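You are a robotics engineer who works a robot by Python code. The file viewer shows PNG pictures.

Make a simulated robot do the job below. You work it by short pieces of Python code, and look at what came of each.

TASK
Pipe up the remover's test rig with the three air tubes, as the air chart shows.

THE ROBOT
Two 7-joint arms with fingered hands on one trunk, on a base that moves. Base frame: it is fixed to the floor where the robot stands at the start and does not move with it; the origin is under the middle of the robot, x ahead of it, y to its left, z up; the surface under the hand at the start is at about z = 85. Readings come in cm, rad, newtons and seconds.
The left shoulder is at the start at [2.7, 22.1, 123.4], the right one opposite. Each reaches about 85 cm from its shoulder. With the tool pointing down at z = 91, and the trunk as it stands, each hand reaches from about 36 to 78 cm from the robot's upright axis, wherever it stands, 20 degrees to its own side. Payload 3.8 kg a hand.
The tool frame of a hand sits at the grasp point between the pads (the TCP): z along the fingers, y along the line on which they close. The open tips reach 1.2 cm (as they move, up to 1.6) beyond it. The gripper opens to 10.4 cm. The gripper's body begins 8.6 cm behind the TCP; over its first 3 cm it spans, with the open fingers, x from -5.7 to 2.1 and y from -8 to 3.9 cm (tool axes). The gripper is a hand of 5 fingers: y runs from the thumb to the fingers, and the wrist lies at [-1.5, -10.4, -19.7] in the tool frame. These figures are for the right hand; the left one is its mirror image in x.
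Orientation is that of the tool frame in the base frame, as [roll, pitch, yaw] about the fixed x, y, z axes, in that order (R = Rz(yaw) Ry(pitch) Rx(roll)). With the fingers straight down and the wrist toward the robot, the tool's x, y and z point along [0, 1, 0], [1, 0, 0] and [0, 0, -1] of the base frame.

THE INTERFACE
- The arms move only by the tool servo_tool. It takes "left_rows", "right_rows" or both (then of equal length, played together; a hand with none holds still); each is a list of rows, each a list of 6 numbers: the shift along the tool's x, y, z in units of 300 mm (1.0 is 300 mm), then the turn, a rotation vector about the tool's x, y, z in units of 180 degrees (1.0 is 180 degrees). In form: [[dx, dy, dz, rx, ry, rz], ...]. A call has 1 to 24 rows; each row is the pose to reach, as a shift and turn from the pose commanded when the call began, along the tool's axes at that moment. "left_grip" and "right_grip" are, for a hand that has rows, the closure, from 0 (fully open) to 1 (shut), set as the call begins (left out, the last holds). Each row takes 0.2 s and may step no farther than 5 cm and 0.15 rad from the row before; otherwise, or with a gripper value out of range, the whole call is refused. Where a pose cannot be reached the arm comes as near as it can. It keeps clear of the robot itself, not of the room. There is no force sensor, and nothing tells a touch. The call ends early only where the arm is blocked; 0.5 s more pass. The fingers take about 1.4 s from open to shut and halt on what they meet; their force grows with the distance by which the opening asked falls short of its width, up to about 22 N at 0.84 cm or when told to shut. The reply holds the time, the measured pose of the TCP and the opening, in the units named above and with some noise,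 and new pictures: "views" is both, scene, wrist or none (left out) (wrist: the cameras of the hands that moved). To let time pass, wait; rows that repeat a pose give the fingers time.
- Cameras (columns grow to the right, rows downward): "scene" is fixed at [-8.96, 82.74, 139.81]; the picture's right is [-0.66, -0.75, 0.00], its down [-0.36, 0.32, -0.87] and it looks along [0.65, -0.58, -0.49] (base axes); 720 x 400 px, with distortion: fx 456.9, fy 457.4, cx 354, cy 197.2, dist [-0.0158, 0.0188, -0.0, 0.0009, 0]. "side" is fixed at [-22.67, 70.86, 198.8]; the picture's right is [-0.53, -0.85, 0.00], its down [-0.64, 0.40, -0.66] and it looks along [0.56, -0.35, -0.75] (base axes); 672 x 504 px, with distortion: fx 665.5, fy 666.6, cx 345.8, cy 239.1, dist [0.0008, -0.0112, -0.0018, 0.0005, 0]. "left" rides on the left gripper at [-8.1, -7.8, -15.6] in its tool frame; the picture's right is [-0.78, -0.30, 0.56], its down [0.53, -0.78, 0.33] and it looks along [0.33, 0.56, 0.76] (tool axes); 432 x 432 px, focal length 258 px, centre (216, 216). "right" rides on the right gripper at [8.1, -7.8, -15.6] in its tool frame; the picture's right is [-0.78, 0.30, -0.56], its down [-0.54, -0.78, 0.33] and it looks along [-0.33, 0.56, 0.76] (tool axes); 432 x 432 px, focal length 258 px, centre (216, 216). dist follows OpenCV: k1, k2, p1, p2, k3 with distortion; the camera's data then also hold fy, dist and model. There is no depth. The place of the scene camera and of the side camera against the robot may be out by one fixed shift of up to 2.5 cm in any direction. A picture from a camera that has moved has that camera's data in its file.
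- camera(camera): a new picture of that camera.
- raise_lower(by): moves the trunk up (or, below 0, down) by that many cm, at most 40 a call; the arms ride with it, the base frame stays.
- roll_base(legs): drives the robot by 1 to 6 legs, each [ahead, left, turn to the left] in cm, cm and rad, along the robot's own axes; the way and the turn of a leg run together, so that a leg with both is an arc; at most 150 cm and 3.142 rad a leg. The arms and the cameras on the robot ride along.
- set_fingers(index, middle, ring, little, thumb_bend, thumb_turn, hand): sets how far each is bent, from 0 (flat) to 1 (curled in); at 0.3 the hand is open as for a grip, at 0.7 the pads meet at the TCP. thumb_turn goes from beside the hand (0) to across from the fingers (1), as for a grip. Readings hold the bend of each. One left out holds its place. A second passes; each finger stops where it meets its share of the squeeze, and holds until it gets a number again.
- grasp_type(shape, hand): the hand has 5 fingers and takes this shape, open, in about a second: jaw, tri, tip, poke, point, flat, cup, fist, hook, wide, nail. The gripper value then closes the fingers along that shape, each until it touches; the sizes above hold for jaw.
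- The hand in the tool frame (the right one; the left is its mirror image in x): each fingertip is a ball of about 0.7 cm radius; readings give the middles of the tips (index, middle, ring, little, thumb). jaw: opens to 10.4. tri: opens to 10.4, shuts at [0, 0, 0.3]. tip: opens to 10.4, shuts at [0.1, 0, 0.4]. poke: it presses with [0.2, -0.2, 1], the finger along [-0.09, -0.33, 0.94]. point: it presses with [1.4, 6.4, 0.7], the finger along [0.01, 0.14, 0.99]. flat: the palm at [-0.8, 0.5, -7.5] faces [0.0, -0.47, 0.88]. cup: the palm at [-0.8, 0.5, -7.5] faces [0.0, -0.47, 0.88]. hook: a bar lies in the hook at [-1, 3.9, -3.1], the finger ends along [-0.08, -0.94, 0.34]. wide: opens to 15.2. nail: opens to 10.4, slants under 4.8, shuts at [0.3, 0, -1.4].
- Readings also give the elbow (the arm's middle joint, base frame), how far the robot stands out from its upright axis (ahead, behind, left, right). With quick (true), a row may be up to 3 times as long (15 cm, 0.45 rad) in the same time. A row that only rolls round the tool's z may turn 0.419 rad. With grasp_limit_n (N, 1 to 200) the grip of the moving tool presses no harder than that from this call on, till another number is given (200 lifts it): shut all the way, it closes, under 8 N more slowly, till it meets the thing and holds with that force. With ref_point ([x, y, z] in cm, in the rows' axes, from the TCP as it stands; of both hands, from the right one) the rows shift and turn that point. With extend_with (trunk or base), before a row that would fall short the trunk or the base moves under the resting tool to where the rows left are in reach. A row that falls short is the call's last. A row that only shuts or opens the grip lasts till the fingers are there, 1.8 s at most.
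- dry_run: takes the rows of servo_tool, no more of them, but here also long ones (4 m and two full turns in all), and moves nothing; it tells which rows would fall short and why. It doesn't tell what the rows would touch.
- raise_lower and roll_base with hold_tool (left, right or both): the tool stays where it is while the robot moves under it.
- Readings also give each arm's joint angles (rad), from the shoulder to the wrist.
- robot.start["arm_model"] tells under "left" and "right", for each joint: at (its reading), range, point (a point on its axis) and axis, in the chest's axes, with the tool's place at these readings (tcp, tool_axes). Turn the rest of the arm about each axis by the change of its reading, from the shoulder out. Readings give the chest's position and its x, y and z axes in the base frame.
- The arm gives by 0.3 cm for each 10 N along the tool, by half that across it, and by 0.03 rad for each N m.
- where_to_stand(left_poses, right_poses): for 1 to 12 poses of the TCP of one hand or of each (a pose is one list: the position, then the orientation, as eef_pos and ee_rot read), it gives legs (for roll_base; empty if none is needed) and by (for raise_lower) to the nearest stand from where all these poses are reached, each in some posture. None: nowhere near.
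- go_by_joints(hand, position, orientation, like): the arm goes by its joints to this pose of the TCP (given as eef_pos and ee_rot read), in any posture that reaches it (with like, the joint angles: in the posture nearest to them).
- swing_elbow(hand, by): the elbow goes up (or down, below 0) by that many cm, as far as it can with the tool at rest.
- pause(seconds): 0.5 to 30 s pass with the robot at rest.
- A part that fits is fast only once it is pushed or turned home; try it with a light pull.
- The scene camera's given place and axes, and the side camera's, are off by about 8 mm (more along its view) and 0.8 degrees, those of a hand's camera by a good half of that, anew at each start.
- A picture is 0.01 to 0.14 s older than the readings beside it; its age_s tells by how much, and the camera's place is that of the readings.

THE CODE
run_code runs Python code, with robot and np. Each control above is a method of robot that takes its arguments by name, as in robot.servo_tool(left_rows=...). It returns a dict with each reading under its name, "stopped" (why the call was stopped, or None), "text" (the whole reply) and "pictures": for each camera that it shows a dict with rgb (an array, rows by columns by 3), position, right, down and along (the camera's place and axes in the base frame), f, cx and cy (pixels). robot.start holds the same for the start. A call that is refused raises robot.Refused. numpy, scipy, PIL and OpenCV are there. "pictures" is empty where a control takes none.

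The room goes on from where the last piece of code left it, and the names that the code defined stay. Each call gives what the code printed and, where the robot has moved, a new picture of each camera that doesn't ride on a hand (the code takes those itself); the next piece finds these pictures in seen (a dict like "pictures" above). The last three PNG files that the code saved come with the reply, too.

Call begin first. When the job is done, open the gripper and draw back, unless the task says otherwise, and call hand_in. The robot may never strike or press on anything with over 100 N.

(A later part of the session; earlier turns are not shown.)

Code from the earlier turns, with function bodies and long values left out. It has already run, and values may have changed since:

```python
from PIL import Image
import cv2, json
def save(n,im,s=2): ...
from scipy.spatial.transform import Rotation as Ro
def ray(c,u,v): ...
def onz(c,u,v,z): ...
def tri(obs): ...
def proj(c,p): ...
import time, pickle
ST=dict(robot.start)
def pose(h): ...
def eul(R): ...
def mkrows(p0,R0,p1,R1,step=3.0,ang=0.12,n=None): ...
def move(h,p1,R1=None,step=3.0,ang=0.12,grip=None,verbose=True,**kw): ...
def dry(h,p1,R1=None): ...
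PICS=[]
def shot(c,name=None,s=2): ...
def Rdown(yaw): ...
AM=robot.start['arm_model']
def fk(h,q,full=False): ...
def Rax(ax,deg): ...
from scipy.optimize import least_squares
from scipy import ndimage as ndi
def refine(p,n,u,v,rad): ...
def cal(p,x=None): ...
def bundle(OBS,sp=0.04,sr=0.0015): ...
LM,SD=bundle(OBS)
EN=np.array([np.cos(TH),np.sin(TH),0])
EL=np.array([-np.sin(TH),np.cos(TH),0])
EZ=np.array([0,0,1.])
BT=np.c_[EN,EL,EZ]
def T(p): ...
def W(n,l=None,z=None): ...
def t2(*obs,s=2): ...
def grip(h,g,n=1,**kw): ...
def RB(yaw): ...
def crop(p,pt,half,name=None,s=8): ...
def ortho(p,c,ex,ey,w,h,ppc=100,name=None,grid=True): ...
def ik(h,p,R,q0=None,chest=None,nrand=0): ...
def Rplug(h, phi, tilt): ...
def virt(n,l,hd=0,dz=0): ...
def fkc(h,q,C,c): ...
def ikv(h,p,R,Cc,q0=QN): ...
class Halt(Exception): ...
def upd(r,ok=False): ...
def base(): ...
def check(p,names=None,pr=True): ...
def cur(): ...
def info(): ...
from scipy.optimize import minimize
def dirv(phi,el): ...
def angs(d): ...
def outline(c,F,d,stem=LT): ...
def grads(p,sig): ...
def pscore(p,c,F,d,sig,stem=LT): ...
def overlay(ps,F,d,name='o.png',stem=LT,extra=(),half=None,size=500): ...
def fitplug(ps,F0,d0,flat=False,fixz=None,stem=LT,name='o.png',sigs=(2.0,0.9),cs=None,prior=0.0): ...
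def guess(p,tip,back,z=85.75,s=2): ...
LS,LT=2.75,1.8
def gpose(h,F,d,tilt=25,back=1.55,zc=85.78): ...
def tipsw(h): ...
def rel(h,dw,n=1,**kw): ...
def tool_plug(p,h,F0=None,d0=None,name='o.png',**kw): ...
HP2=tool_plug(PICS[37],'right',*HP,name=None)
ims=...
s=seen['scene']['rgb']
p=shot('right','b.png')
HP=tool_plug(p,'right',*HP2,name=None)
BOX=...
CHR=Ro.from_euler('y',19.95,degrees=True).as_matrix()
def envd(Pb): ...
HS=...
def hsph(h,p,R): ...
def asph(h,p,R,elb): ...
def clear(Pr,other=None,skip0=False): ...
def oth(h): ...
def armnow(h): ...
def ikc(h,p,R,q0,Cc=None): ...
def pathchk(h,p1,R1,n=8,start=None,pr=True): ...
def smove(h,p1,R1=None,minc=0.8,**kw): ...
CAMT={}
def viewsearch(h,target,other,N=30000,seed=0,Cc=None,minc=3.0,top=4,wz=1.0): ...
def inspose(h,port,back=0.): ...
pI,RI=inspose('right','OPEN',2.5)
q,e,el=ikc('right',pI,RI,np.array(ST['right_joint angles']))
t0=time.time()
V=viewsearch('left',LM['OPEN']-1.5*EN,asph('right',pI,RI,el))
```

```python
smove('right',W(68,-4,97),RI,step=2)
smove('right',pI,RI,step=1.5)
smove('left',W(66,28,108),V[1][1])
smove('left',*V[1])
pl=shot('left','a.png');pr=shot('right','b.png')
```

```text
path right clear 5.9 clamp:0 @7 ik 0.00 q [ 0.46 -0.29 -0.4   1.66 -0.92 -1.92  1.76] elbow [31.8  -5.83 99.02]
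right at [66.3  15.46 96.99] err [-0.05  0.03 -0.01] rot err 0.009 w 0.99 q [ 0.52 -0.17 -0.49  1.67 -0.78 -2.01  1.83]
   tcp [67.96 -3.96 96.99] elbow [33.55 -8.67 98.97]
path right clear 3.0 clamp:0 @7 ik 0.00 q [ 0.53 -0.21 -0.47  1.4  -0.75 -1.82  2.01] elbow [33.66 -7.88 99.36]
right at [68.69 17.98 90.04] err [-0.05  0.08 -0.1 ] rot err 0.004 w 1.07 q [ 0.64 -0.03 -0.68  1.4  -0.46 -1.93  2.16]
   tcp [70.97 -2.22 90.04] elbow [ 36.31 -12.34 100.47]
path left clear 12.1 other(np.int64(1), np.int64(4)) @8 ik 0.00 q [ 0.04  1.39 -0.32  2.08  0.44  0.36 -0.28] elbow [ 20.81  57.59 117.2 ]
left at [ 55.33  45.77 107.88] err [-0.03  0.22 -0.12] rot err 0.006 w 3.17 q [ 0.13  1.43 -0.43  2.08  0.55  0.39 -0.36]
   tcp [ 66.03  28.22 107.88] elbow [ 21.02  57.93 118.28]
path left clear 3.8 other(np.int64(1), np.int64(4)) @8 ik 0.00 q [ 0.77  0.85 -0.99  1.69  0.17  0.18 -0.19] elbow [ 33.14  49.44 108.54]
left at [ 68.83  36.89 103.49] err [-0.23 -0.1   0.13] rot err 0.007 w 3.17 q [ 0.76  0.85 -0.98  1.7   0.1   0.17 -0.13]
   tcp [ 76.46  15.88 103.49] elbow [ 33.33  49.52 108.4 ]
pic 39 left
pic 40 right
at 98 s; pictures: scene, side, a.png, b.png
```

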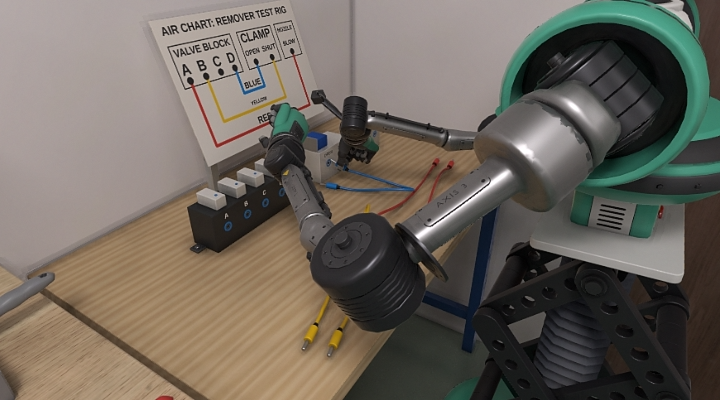

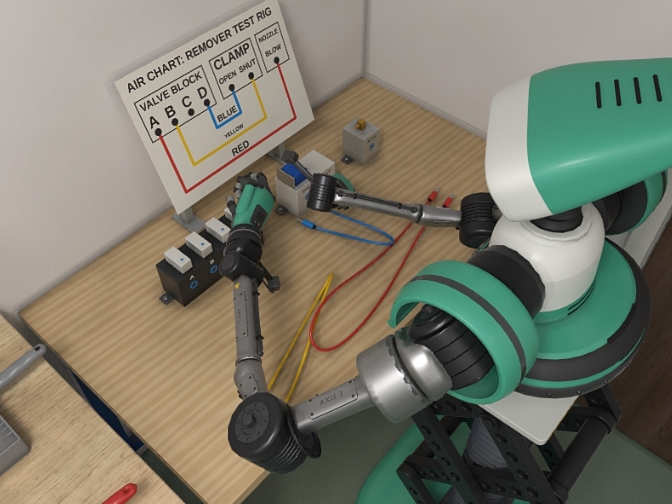

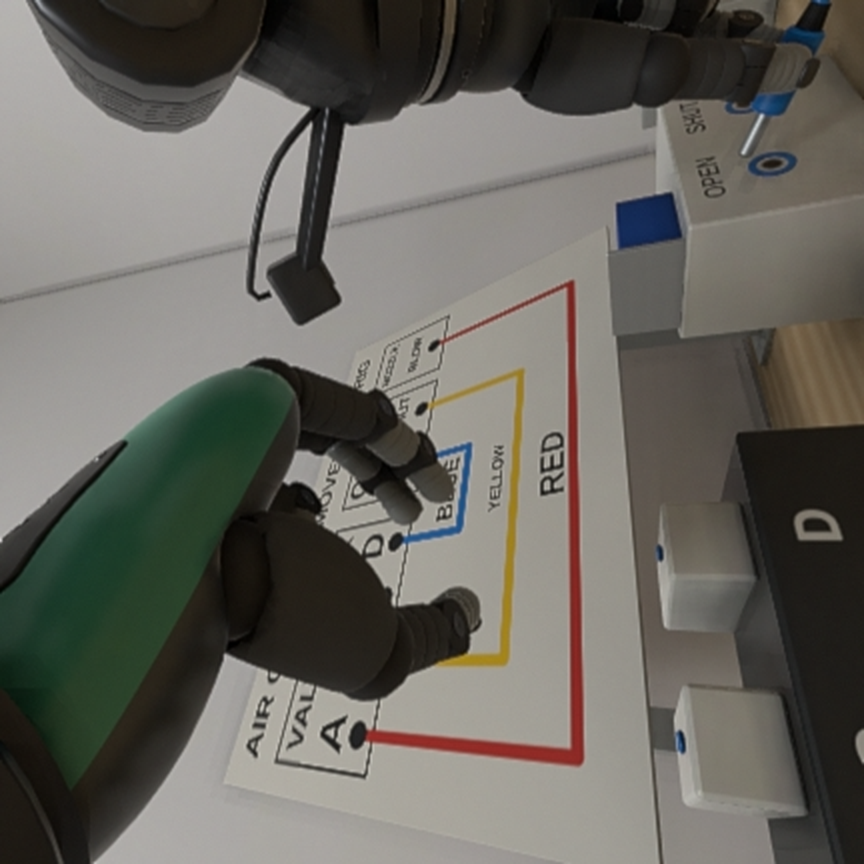

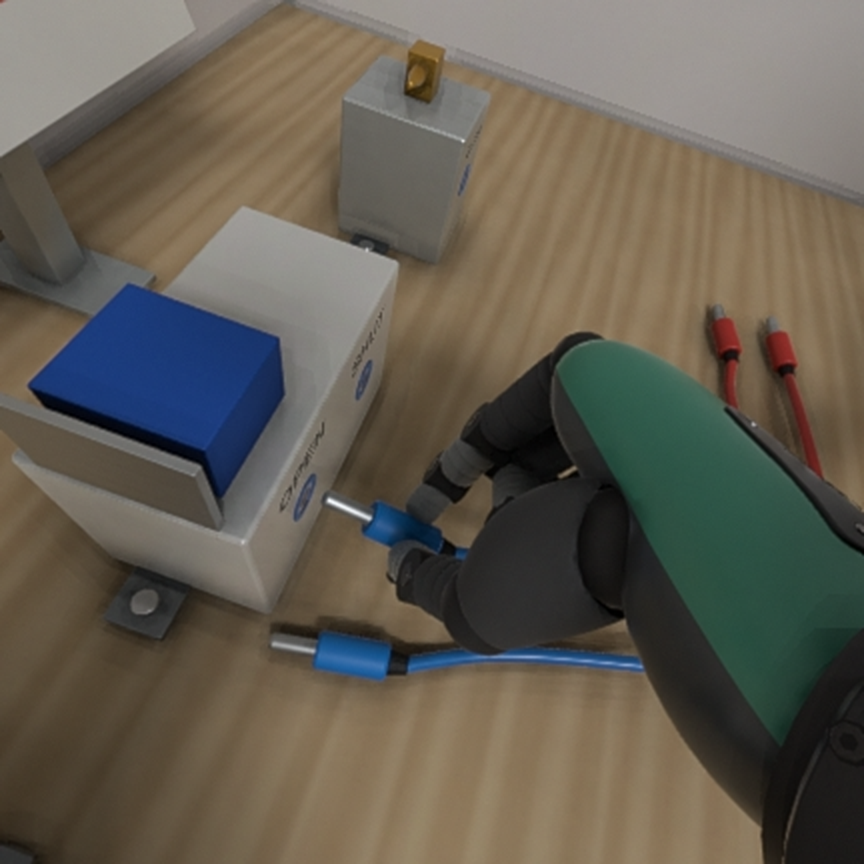

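```python
def ringpts(port,r=0.98,n=36):
    a=np.arange(n)*2*np.pi/n;return LM[port]+r*(np.cos(a)[:,None]*EL+np.sin(a)[:,None]*EZ)
def ringoff(p,c,port):
    im=p['rgb'].astype(float);s=ndi.gaussian_filter(np.clip((im[...,2]-im[...,0])/(im.sum(2)/3+30)-0.05,0,.6),0.6)
    a=proj(c,ringpts(port,.82));b=proj(c,ringpts(port,1.18))
    f=lambda o:-(ndi.map_coordinates(s,(a+o[:,None])[::-1],order=1)-ndi.map_coordinates(s,(b+o[:,None])[::-1],order=1)).mean()
    g=[np.array([x,y]) for x in np.arange(-4,4.1,.5) for y in np.arange(-4,4.1,.5)];o=min(g,key=f)
    r=minimize(f,o,method='Nelder-Mead',options=dict(initial_simplex=np.vstack([o,o+.3*np.eye(2)]),xatol=.01));return r.x,-r.fun
def portcal(p,port,off=None):
    c=cal(p);o,sc=ringoff(p,c,port) if off is None else (off,0)
    print('  ring off',p['cam'],port,o,'%.2f'%sc)
    q=dict(p);q['cx']=p['cx']+o[0];q['cy']=p['cy']+o[1];q['off']=o;return q
def measure(h,port,ps,HP,name='o.png',offs=(None,None),stem=LT,ref=None):
    qs=[portcal(p,ref[i] if ref else port,o) for i,(p,o) in enumerate(zip(ps,offs))]
    tp,tR=ps[0]['poses'][h]
    F,d=fitplug(qs,tp+tR@HP[0],tR@HP[1],name=None,stem=stem,prior=.02)
    overlay(qs,F,d,name,stem,extra=list(ringpts(port,n=16))+[LM[port]],size=700)
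    print('tip-port',T(F+LT*d-LM[port]),'front-port',T(F-LM[port]),'in tool',tR.T@(F-tp),tR.T@d)
    return F,d,(tR.T@(F-tp),tR.T@d),[q['off'] for q in qs]
HP=(np.array([1.6,.1,1.0]),np.array([.96,.05,.25]))
F,d,HP,offs=measure('right','OPEN',[pr,pl],HP)
```

```text
ring off right OPEN [ 0.08 -0.  ] 0.10
  ring off left OPEN [ 2.25 -1.69] 0.30
plug F [72.82 -2.29 90.02] phi,el [ 2.17 12.27] score 1.009
tip-port [-0.81  0.08  0.76] front-port [-2.57  0.01  0.37] in tool [1.7  0.05 0.84] [ 0.97 -0.04  0.22]
at 98 s; pictures: o.png
```

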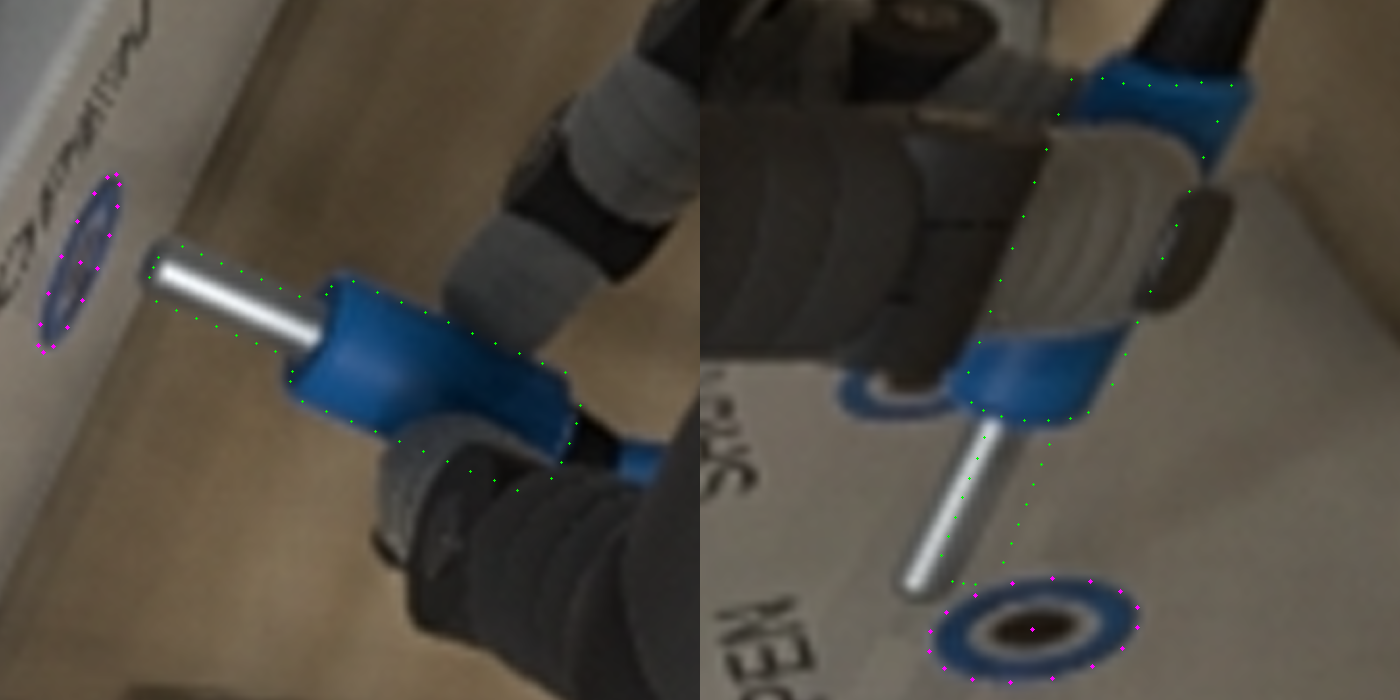

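```python
COL='blue'
def feats(p,sig):
    k=('f',sig,COL)
    if k not in p:
        im=p['rgb'].astype(float);sm=im.sum(2)/3+20;R_,G_,B_=im.transpose(2,0,1)
        ch={'blue':np.clip((B_-R_)/sm,-.1,.6)/.7,'red':np.clip((R_-G_)/sm,.25,.9)/.65,'yellow':np.clip(((R_+G_)/2-B_)/sm,.4,.95)/.55}[COL]
        op=cv2.morphologyEx(p['rgb'],cv2.MORPH_OPEN,cv2.getStructuringElement(cv2.MORPH_ELLIPSE,(5,5))).astype(float)
        op=np.sqrt(op+4);m=op.mean(2,keepdims=True);op=(op-m)*2.5+m
        A=np.concatenate([ch[...,None],op],2)
        p[k]=[np.stack([ndi.gaussian_filter(A[...,j],sig,order=o) for j in range(4)],-1).astype(np.float32)*sig for o in((0,1),(1,0))]
    return p[k]
def samp(A,a):
    x=np.clip(a[:,0],0,A.shape[1]-1.001);y=np.clip(a[:,1],0,A.shape[0]-1.001);i=x.astype(int);j=y.astype(int);fx=(x-i)[:,None];fy=(y-j)[:,None]
    return (A[j,i]*(1-fx)+A[j,i+1]*fx)*(1-fy)+(A[j+1,i]*(1-fx)+A[j+1,i+1]*fx)*fy
def pscore(p,c,F,d,sig,stem=LT):
    a,b,K=outline(c,F,d,stem);gx,gy=feats(p,sig)
    g=samp(gx,a)*b[:,:1]+samp(gy,a)*b[:,1:]
    sl=np.clip(-g[:,0],0,None)/.35;st=np.tanh(np.linalg.norm(g[:,1:],axis=1)/.6)*.8
    return np.where((K==1)|(K==4),st,sl).mean()
def fitplug(ps,F0,d0,flat=False,fixz=None,stem=LT,name='o.png',sigs=(1.6,0.9),prior=0.0,starts=6,pr=True):
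    cs=[cal(p) for p in ps];x0=np.r_[T(F0),np.array(angs(d0))/20];rng=np.random.default_rng(1);best=None
    def un(x):
        F=W(x[:3])
        if fixz is not None:F[2]=fixz
        return F,dirv(x[3]*20,0 if flat else x[4]*20)
    for k in range(starts):
        x=x0+(rng.normal(size=5)*[.15,.15,.2,.25,.35] if k else 0)
        for sig in sigs:
            f=lambda x:-sum(pscore(p,c,*un(x),sig,stem) for p,c in zip(ps,cs))+(prior+1e-4)*((x-x0)**2).sum()
            r=minimize(f,x,method='Nelder-Mead',options=dict(initial_simplex=np.vstack([x,x+.12*sig*np.eye(5)]),xatol=5e-3,fatol=2e-4,maxfev=300));x=r.x
        if best is None or r.fun<best.fun:best=r
    F,d=un(best.x)
    if pr:print('plug F',T(F),'phi,el',np.array(angs(d)),'score %.3f'%(-best.fun/len(ps)))
    if name:overlay(ps,F,d,name,stem)
    return F,d
t0=time.time();F,d,HP,offs=measure('right','OPEN',[pr,pl],HP);print(time.time()-t0)
```

```text
ring off right OPEN [ 0.08 -0.  ] 0.10
  ring off left OPEN [ 2.25 -1.69] 0.30
plug F [72.78 -2.22 90.22] phi,el [ 5.16 21.15] score 0.494
tip-port [-0.94  0.23  1.23] front-port [-2.61  0.08  0.58] in tool [ 1.74 -0.02  0.64] [ 0.99 -0.08  0.07]
3.8960766792297363
at 98 s; pictures: o.png
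```

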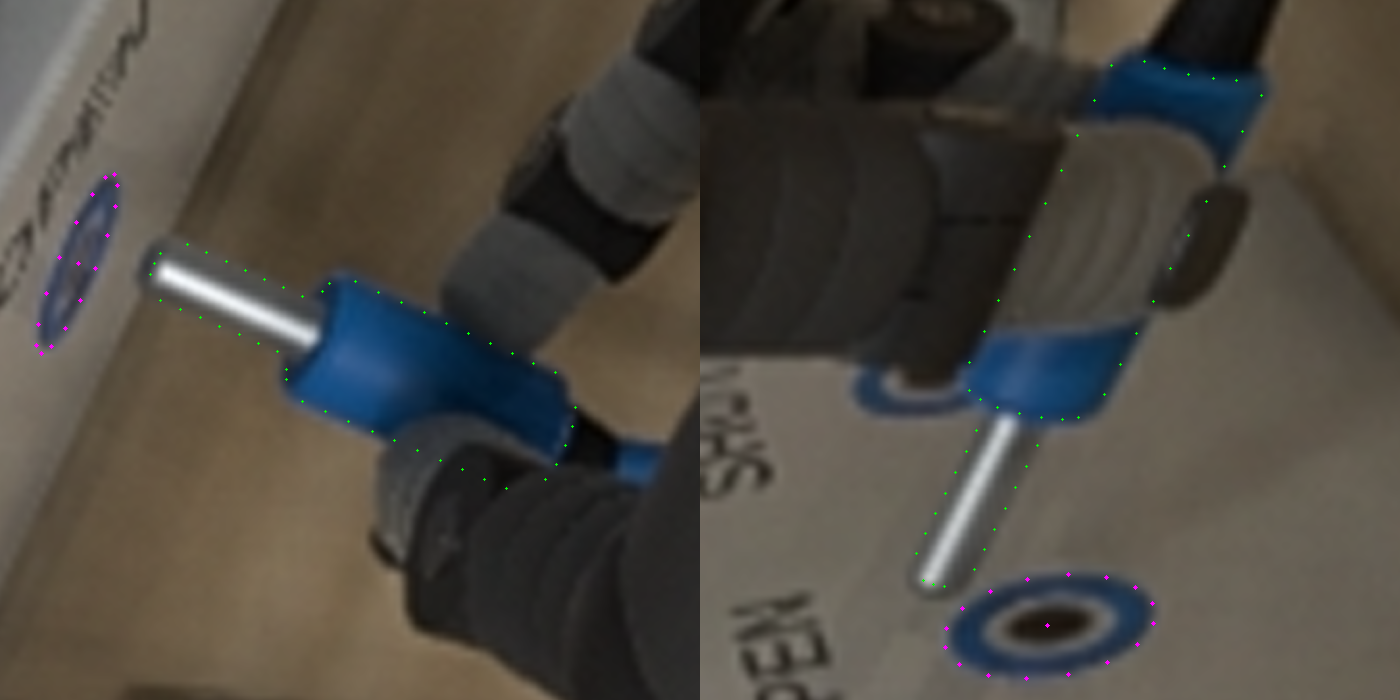

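```python
def rmin(a,b,f=1.):
    ax=np.cross(a,b);n=np.linalg.norm(ax)
    return np.eye(3) if n<1e-9 else Ro.from_rotvec(ax/n*np.arctan2(n,a@b)*f).as_matrix()
def tiltof(h):
    R=pose(h)[1];return np.degrees(np.arctan2(R[:,2]@EN,-R[2,2]))
def align(h,port,F,d,gap,f=1.,off=(0,0),dd=None,step=0.7):
    p,R=pose(h);Q=rmin(d,EN if dd is None else dd,f);tip=F+LT*d;tgt=LM[port]-gap*EN+off[0]*EL+off[1]*EZ
    p1=tgt+Q@(p-tip);R1=Q@R
    move(h,p1,R1,step=step,ang=0.06);print('tilt %.1f'%tiltof(h),'elbow',T(ST[h+'_elbow']))
def look(h,port,HP,name='o.png',**kw):
    a=shot(h);b=shot(oth(h));return measure(h,port,[a,b],HP,name,**kw)
align('right','OPEN',F,d,1.0,f=0.8)
F,d,HP,offs=look('right','OPEN',HP)
```

```text
right at [68.69 17.85 89.93] err [ 0.17 -0.06  0.04] rot err 0.005 w 1.06 q [ 0.77 -0.24 -0.42  1.09 -0.57 -2.01  1.96]
tilt 8.1 elbow [ 38.49  -7.13 104.21]
pic 41 right
pic 42 left
  ring off right OPEN [-4. -4.] 0.00
  ring off left OPEN [ 2.31 -1.8 ] 0.24
plug F [72.46 -2.21 89.69] phi,el [-3.56  8.33] score 0.483
tip-port [-1.15 -0.02  0.31] front-port [-2.93  0.09  0.05] in tool [ 1.46 -0.24  0.45] [ 1.   -0.01 -0.  ]
at 100 s; pictures: scene, side, o.png
```

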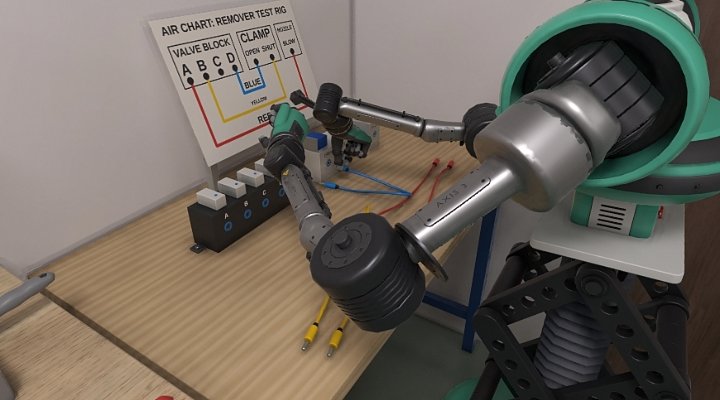

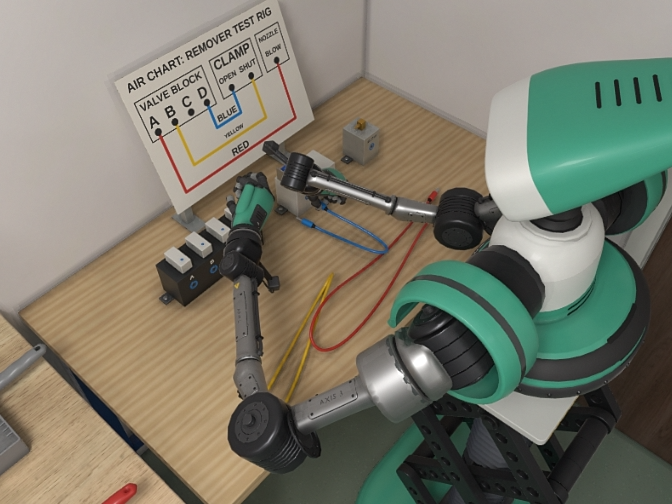

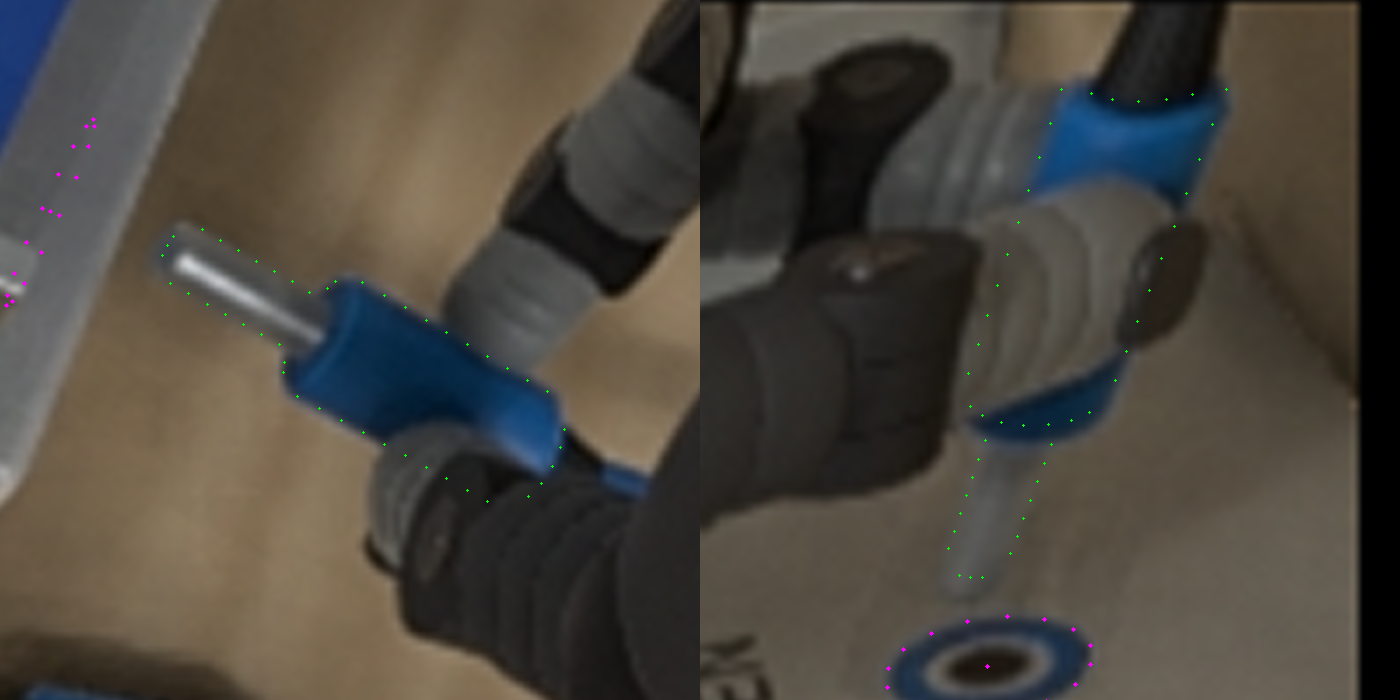

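```python
Z2=np.zeros(2)
F,d,HP,offs=measure('right','OPEN',[PICS[41],PICS[42]],HP,offs=(Z2,None))
save('a.png',PICS[41]['rgb'])
```

```text
ring off right OPEN [0. 0.] 0.00
  ring off left OPEN [ 2.31 -1.8 ] 0.24
plug F [72.74 -2.38 89.66] phi,el [-2.53  9.24] score 0.472
tip-port [-0.88 -0.15  0.31] front-port [-2.65 -0.07  0.02] in tool [ 1.75 -0.1   0.52] [ 1.   -0.03 -0.02]
at 100 s; pictures: o.png, a.png
```

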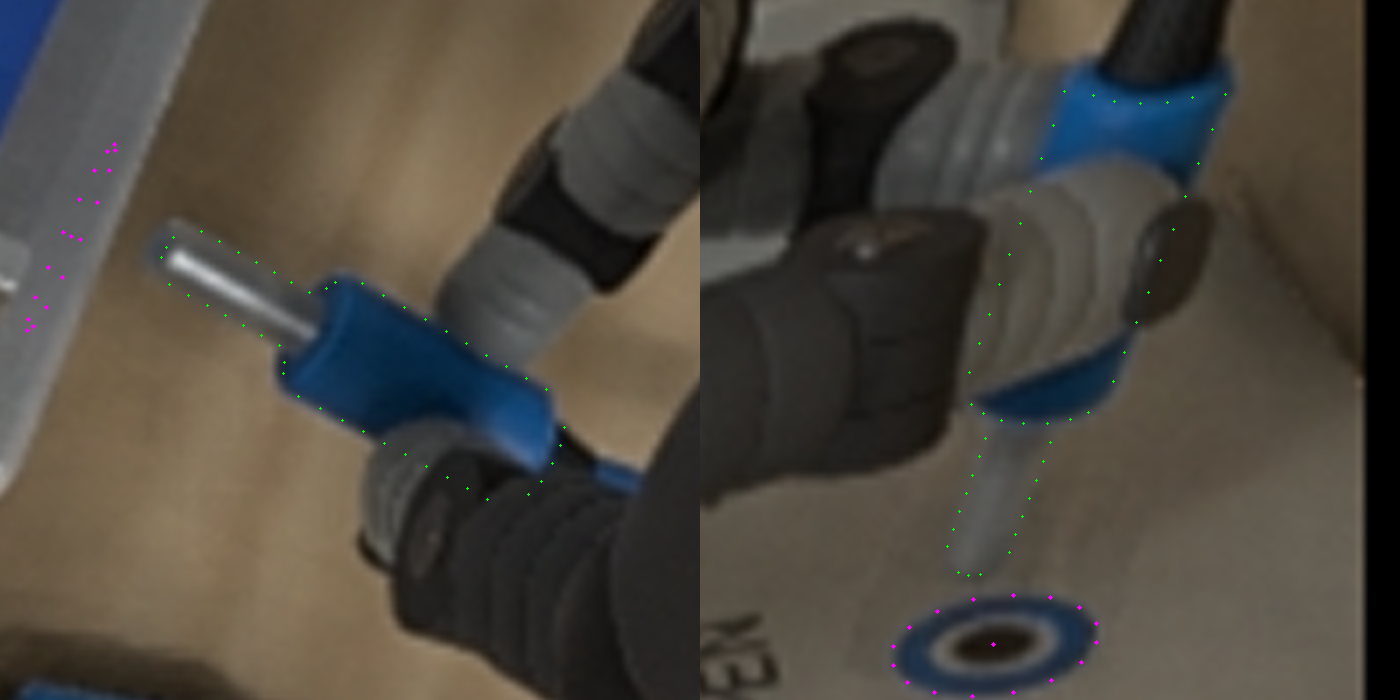

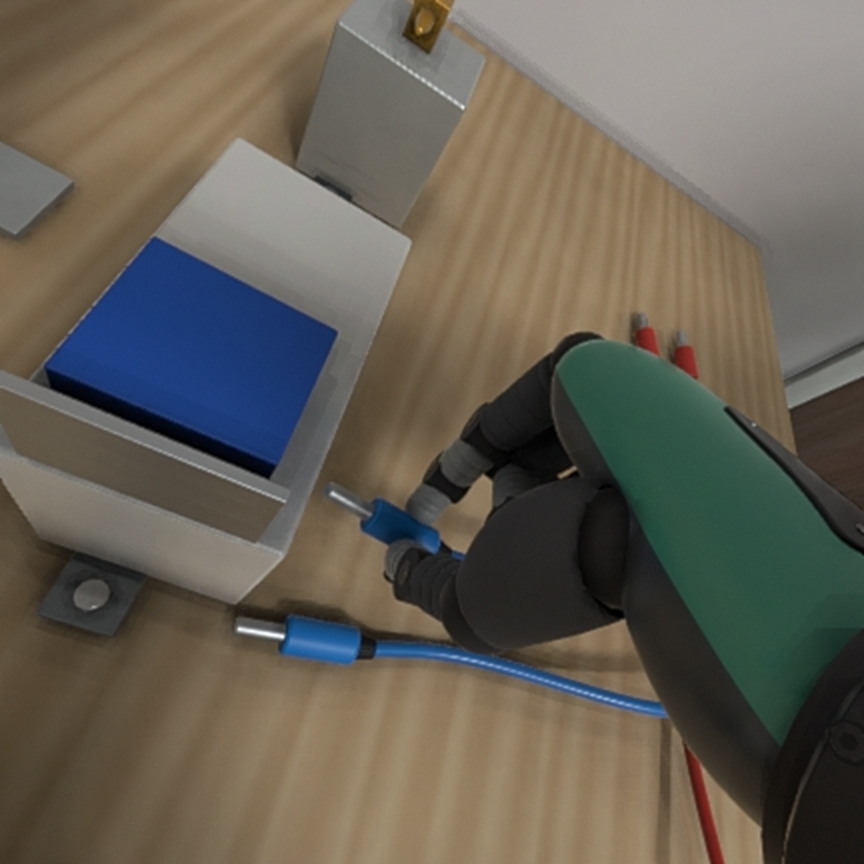

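```python
align('right','OPEN',F,d,0.3,f=0.55)
F,d,HP,offs=look('right','OPEN',HP,offs=(Z2,None))
```

```text
right at [69.18 18.13 89.95] err [-0.06  0.06  0.01] rot err 0.008 w 1.06 q [ 0.85 -0.26 -0.39  0.95 -0.54 -2.01  1.91]
tilt 3.2 elbow [ 40.1   -6.66 105.92]
pic 43 right
pic 44 left
  ring off right OPEN [0. 0.] 0.00
  ring off left OPEN [ 2.34 -1.83] 0.19
plug F [73.31 -2.18 89.57] phi,el [1.52 7.51] score 0.480
tip-port [-0.3   0.18  0.17] front-port [-2.08  0.13 -0.07] in tool [ 1.8  -0.13  0.48] [ 0.99 -0.07 -0.08]
at 102 s; pictures: scene, side, o.png
```

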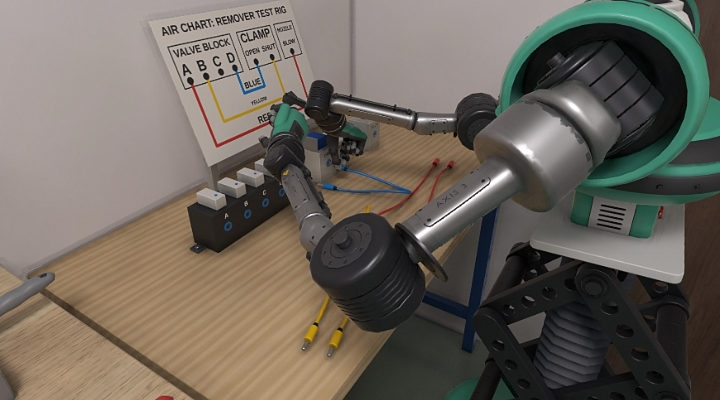

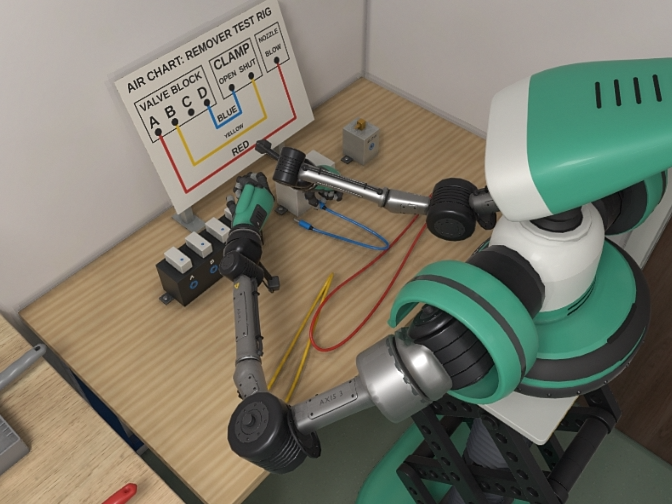

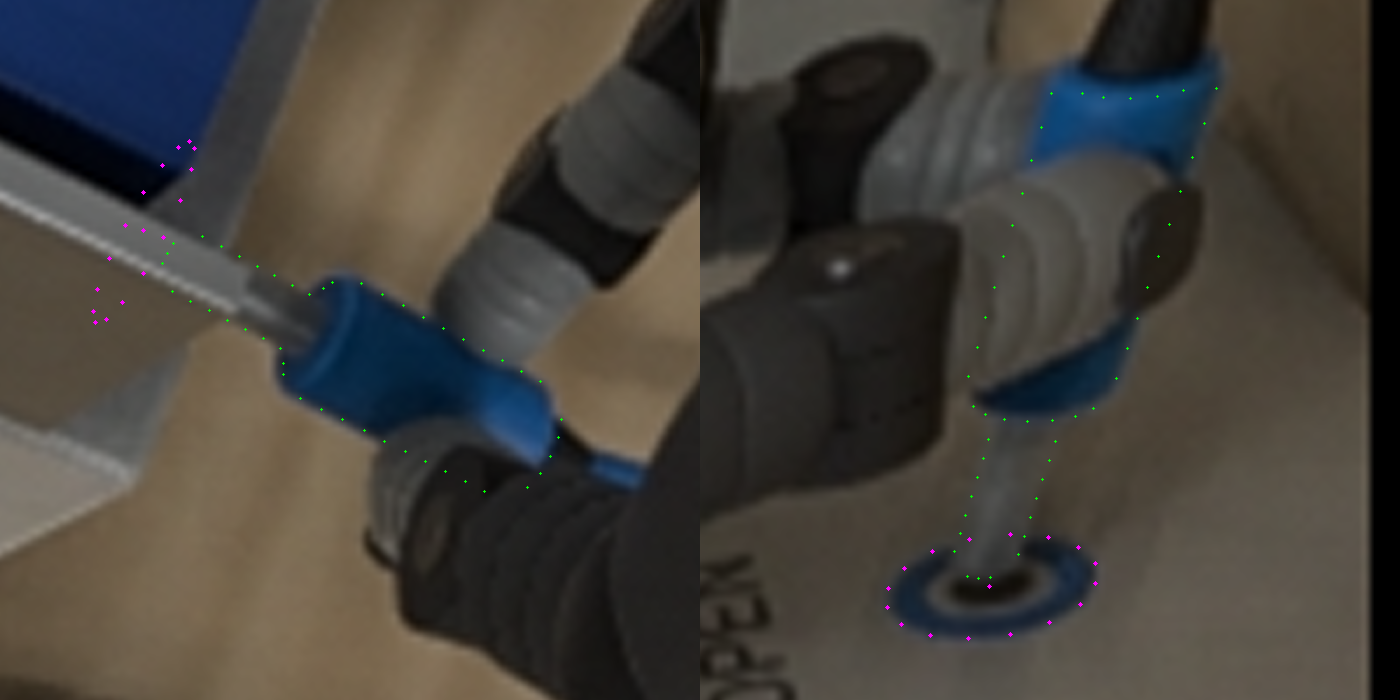

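```python
def nudge(h,dn,dl,dz,n=1,**kw):
    a=T(pose(h)[0]);rel(h,W(dn,dl,dz),n,**kw);b=T(pose(h)[0]);print('moved',b-a,'tcp',b,'w',ST[h+'_grip_width'])
nudge('right',0,-.12,-.2)
nudge('right',0.7,0,0.05,n=3)
F,d,HP,offs=look('right','OPEN',HP,offs=(Z2,offs[1]),stem=1.3)
```

```text
moved [ 0.06 -0.16 -0.08] tcp [71.54 -2.38 89.87] w 1.06
moved [0.74 0.02 0.11] tcp [72.27 -2.36 89.98] w 1.07
pic 45 right
pic 46 left
  ring off right OPEN [0. 0.] 0.00
  ring off left OPEN [ 2.34 -1.83] 0.00
plug F [73.9  -2.19 89.49] phi,el [7.83 8.78] score 0.460
tip-port [0.27 0.36 0.12] front-port [-1.5   0.12 -0.15] in tool [ 1.58 -0.25  0.58] [ 0.98 -0.18 -0.1 ]
at 104 s; pictures: scene, side, o.png
```

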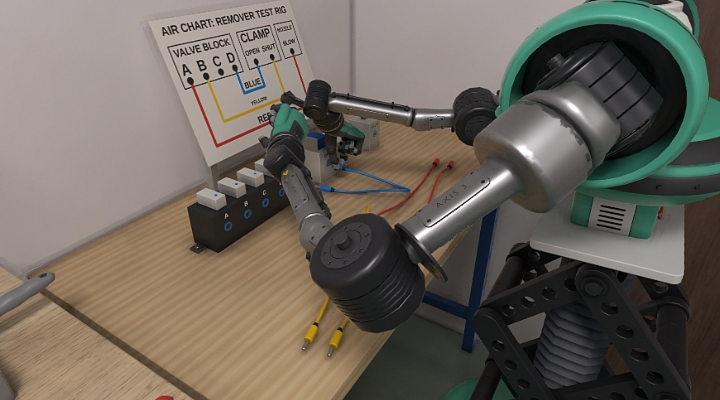

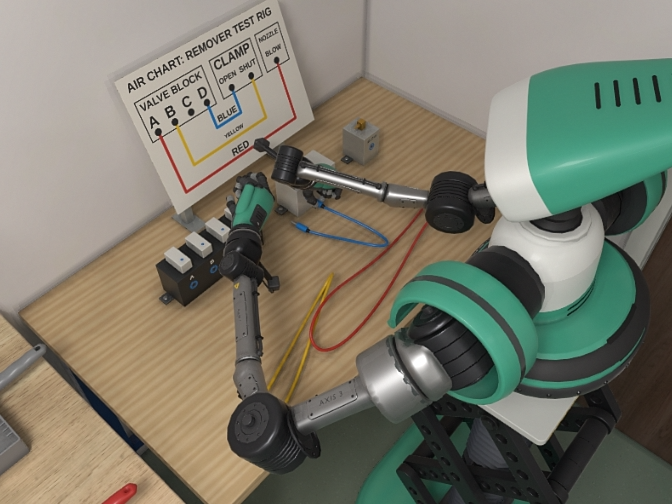

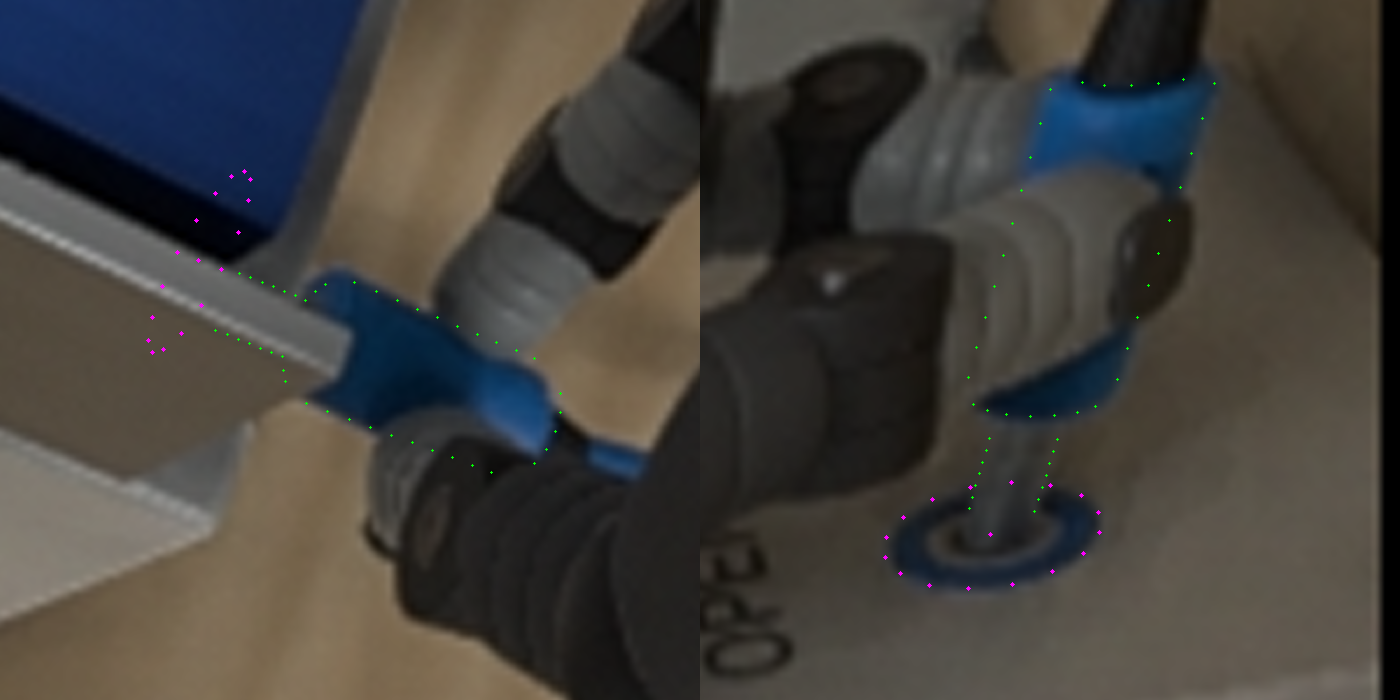

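```python
def zoom(ps,pt,name='o.png',w=4.5,size=600):
    ims=[]
    for p in ps:
        c=cal(p);u,v=proj(c,pt);hf=w*c['f']/((pt-c['position'])@c['along']);s=size/(2*hf)
        ims.append(cv2.warpAffine(p['rgb'],np.array([[s,0,size/2-s*u],[0,s,size/2-s*v]]),(size,size),flags=cv2.INTER_CUBIC))
    while len(ims)>3 and len(ims)%3:ims.append(ims[0]*0)
    Image.fromarray(np.vstack([np.hstack(ims[i:i+3]) for i in range(0,len(ims),3)])).save(name)
ps=[]
nudge('right',0.5,0,0.25,n=2);ps.append(shot('left'))
nudge('right',0.5,0,0.15,n=2);ps.append(shot('left'));ps.append(shot('right'))
zoom(ps,LM['OPEN']-1.5*EN);print(ST['right_fingertips'])
```

```text
moved [0.11 0.03 0.18] tcp [72.39 -2.33 90.16] w 0.95
pic 47 left
moved [ 0.25 -0.17 -0.01] tcp [72.64 -2.49 90.15] w 0.69
pic 48 left
pic 49 right
[[0.15, 1.0, 0.4], [-0.77, -0.12, -5.94], [-2.52, -0.41, -6.52], [-3.73, -0.59, -7.0], [-0.21, -1.0, 0.11]]
at 106 s; pictures: scene, side, o.png
```

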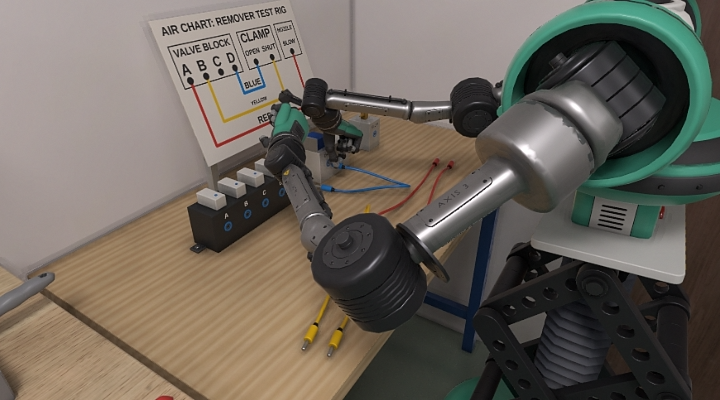

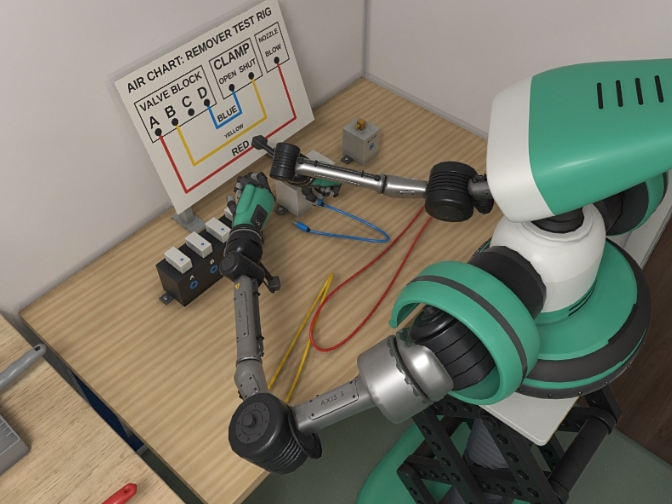

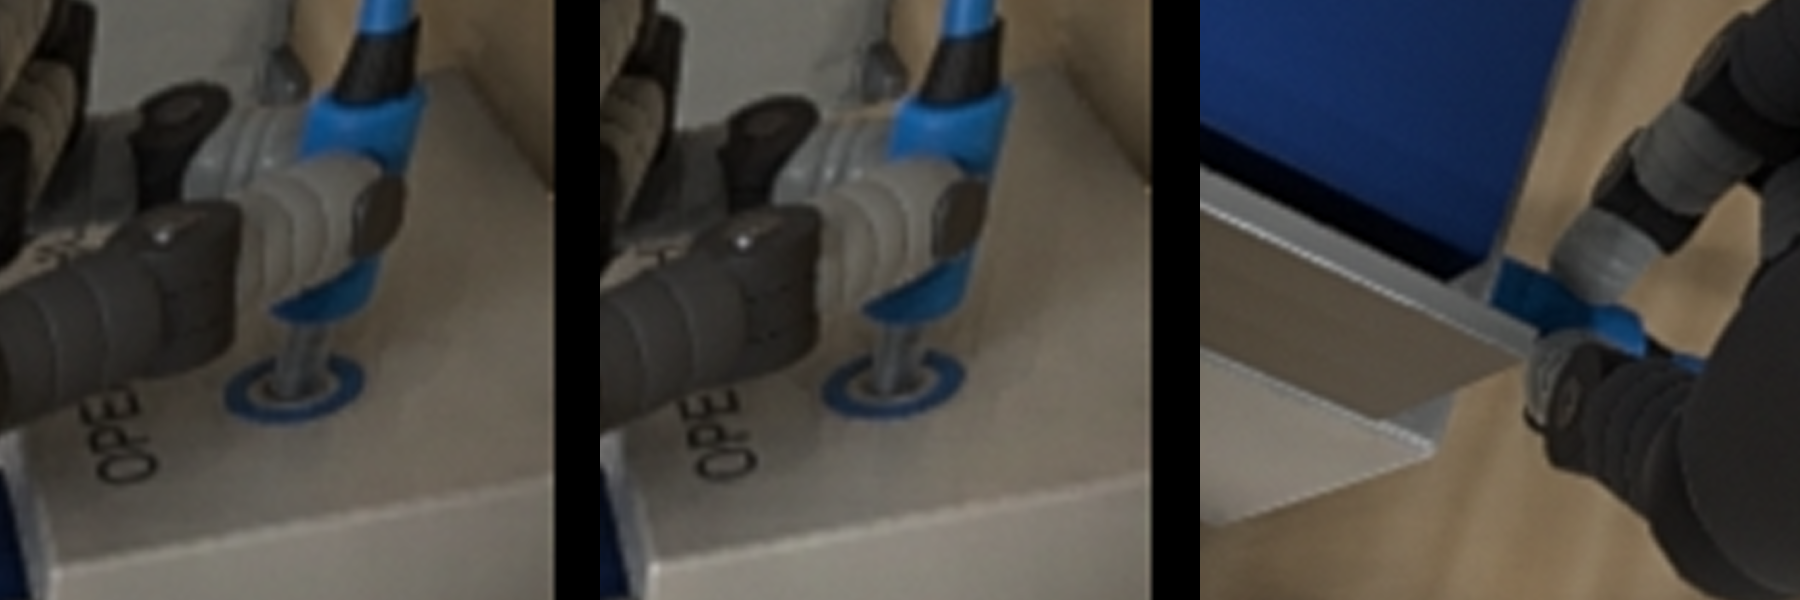

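```python
nudge('right',-0.7,0,0,n=2)
print(ST['right_fingertips'])
a=shot('right');b=shot('left')
q=portcal(b,'OPEN',offs[1])
zoom([PICS[44],PICS[46],b,PICS[43],PICS[45],a],LM['OPEN']-1.5*EN,'a.png')
F,d,HP2,_=measure('right','OPEN',[a,b],(np.array([1.75,-.05,.6]),np.array([1,0,-.1])),offs=(Z2,offs[1]),stem=1.3)
```

```text
moved [-0.19  0.24  0.01] tcp [72.45 -2.25 90.16] w 0.64
[[0.12, 0.92, 0.34], [-0.75, -0.28, -5.65], [-2.46, -0.48, -6.42], [-3.61, -0.58, -6.88], [0.11, -1.21, 0.26]]
pic 50 right
pic 51 left
  ring off left OPEN [ 2.34 -1.83] 0.00
  ring off right OPEN [0. 0.] 0.00
  ring off left OPEN [ 2.34 -1.83] 0.00
plug F [74.08 -2.02 89.7 ] phi,el [9.72 5.75] score 0.390
tip-port [0.46 0.59 0.24] front-port [-1.31  0.29  0.06] in tool [ 1.59 -0.31  0.55] [ 0.98 -0.21 -0.05]
at 107 s; pictures: scene, side, a.png, o.png
```

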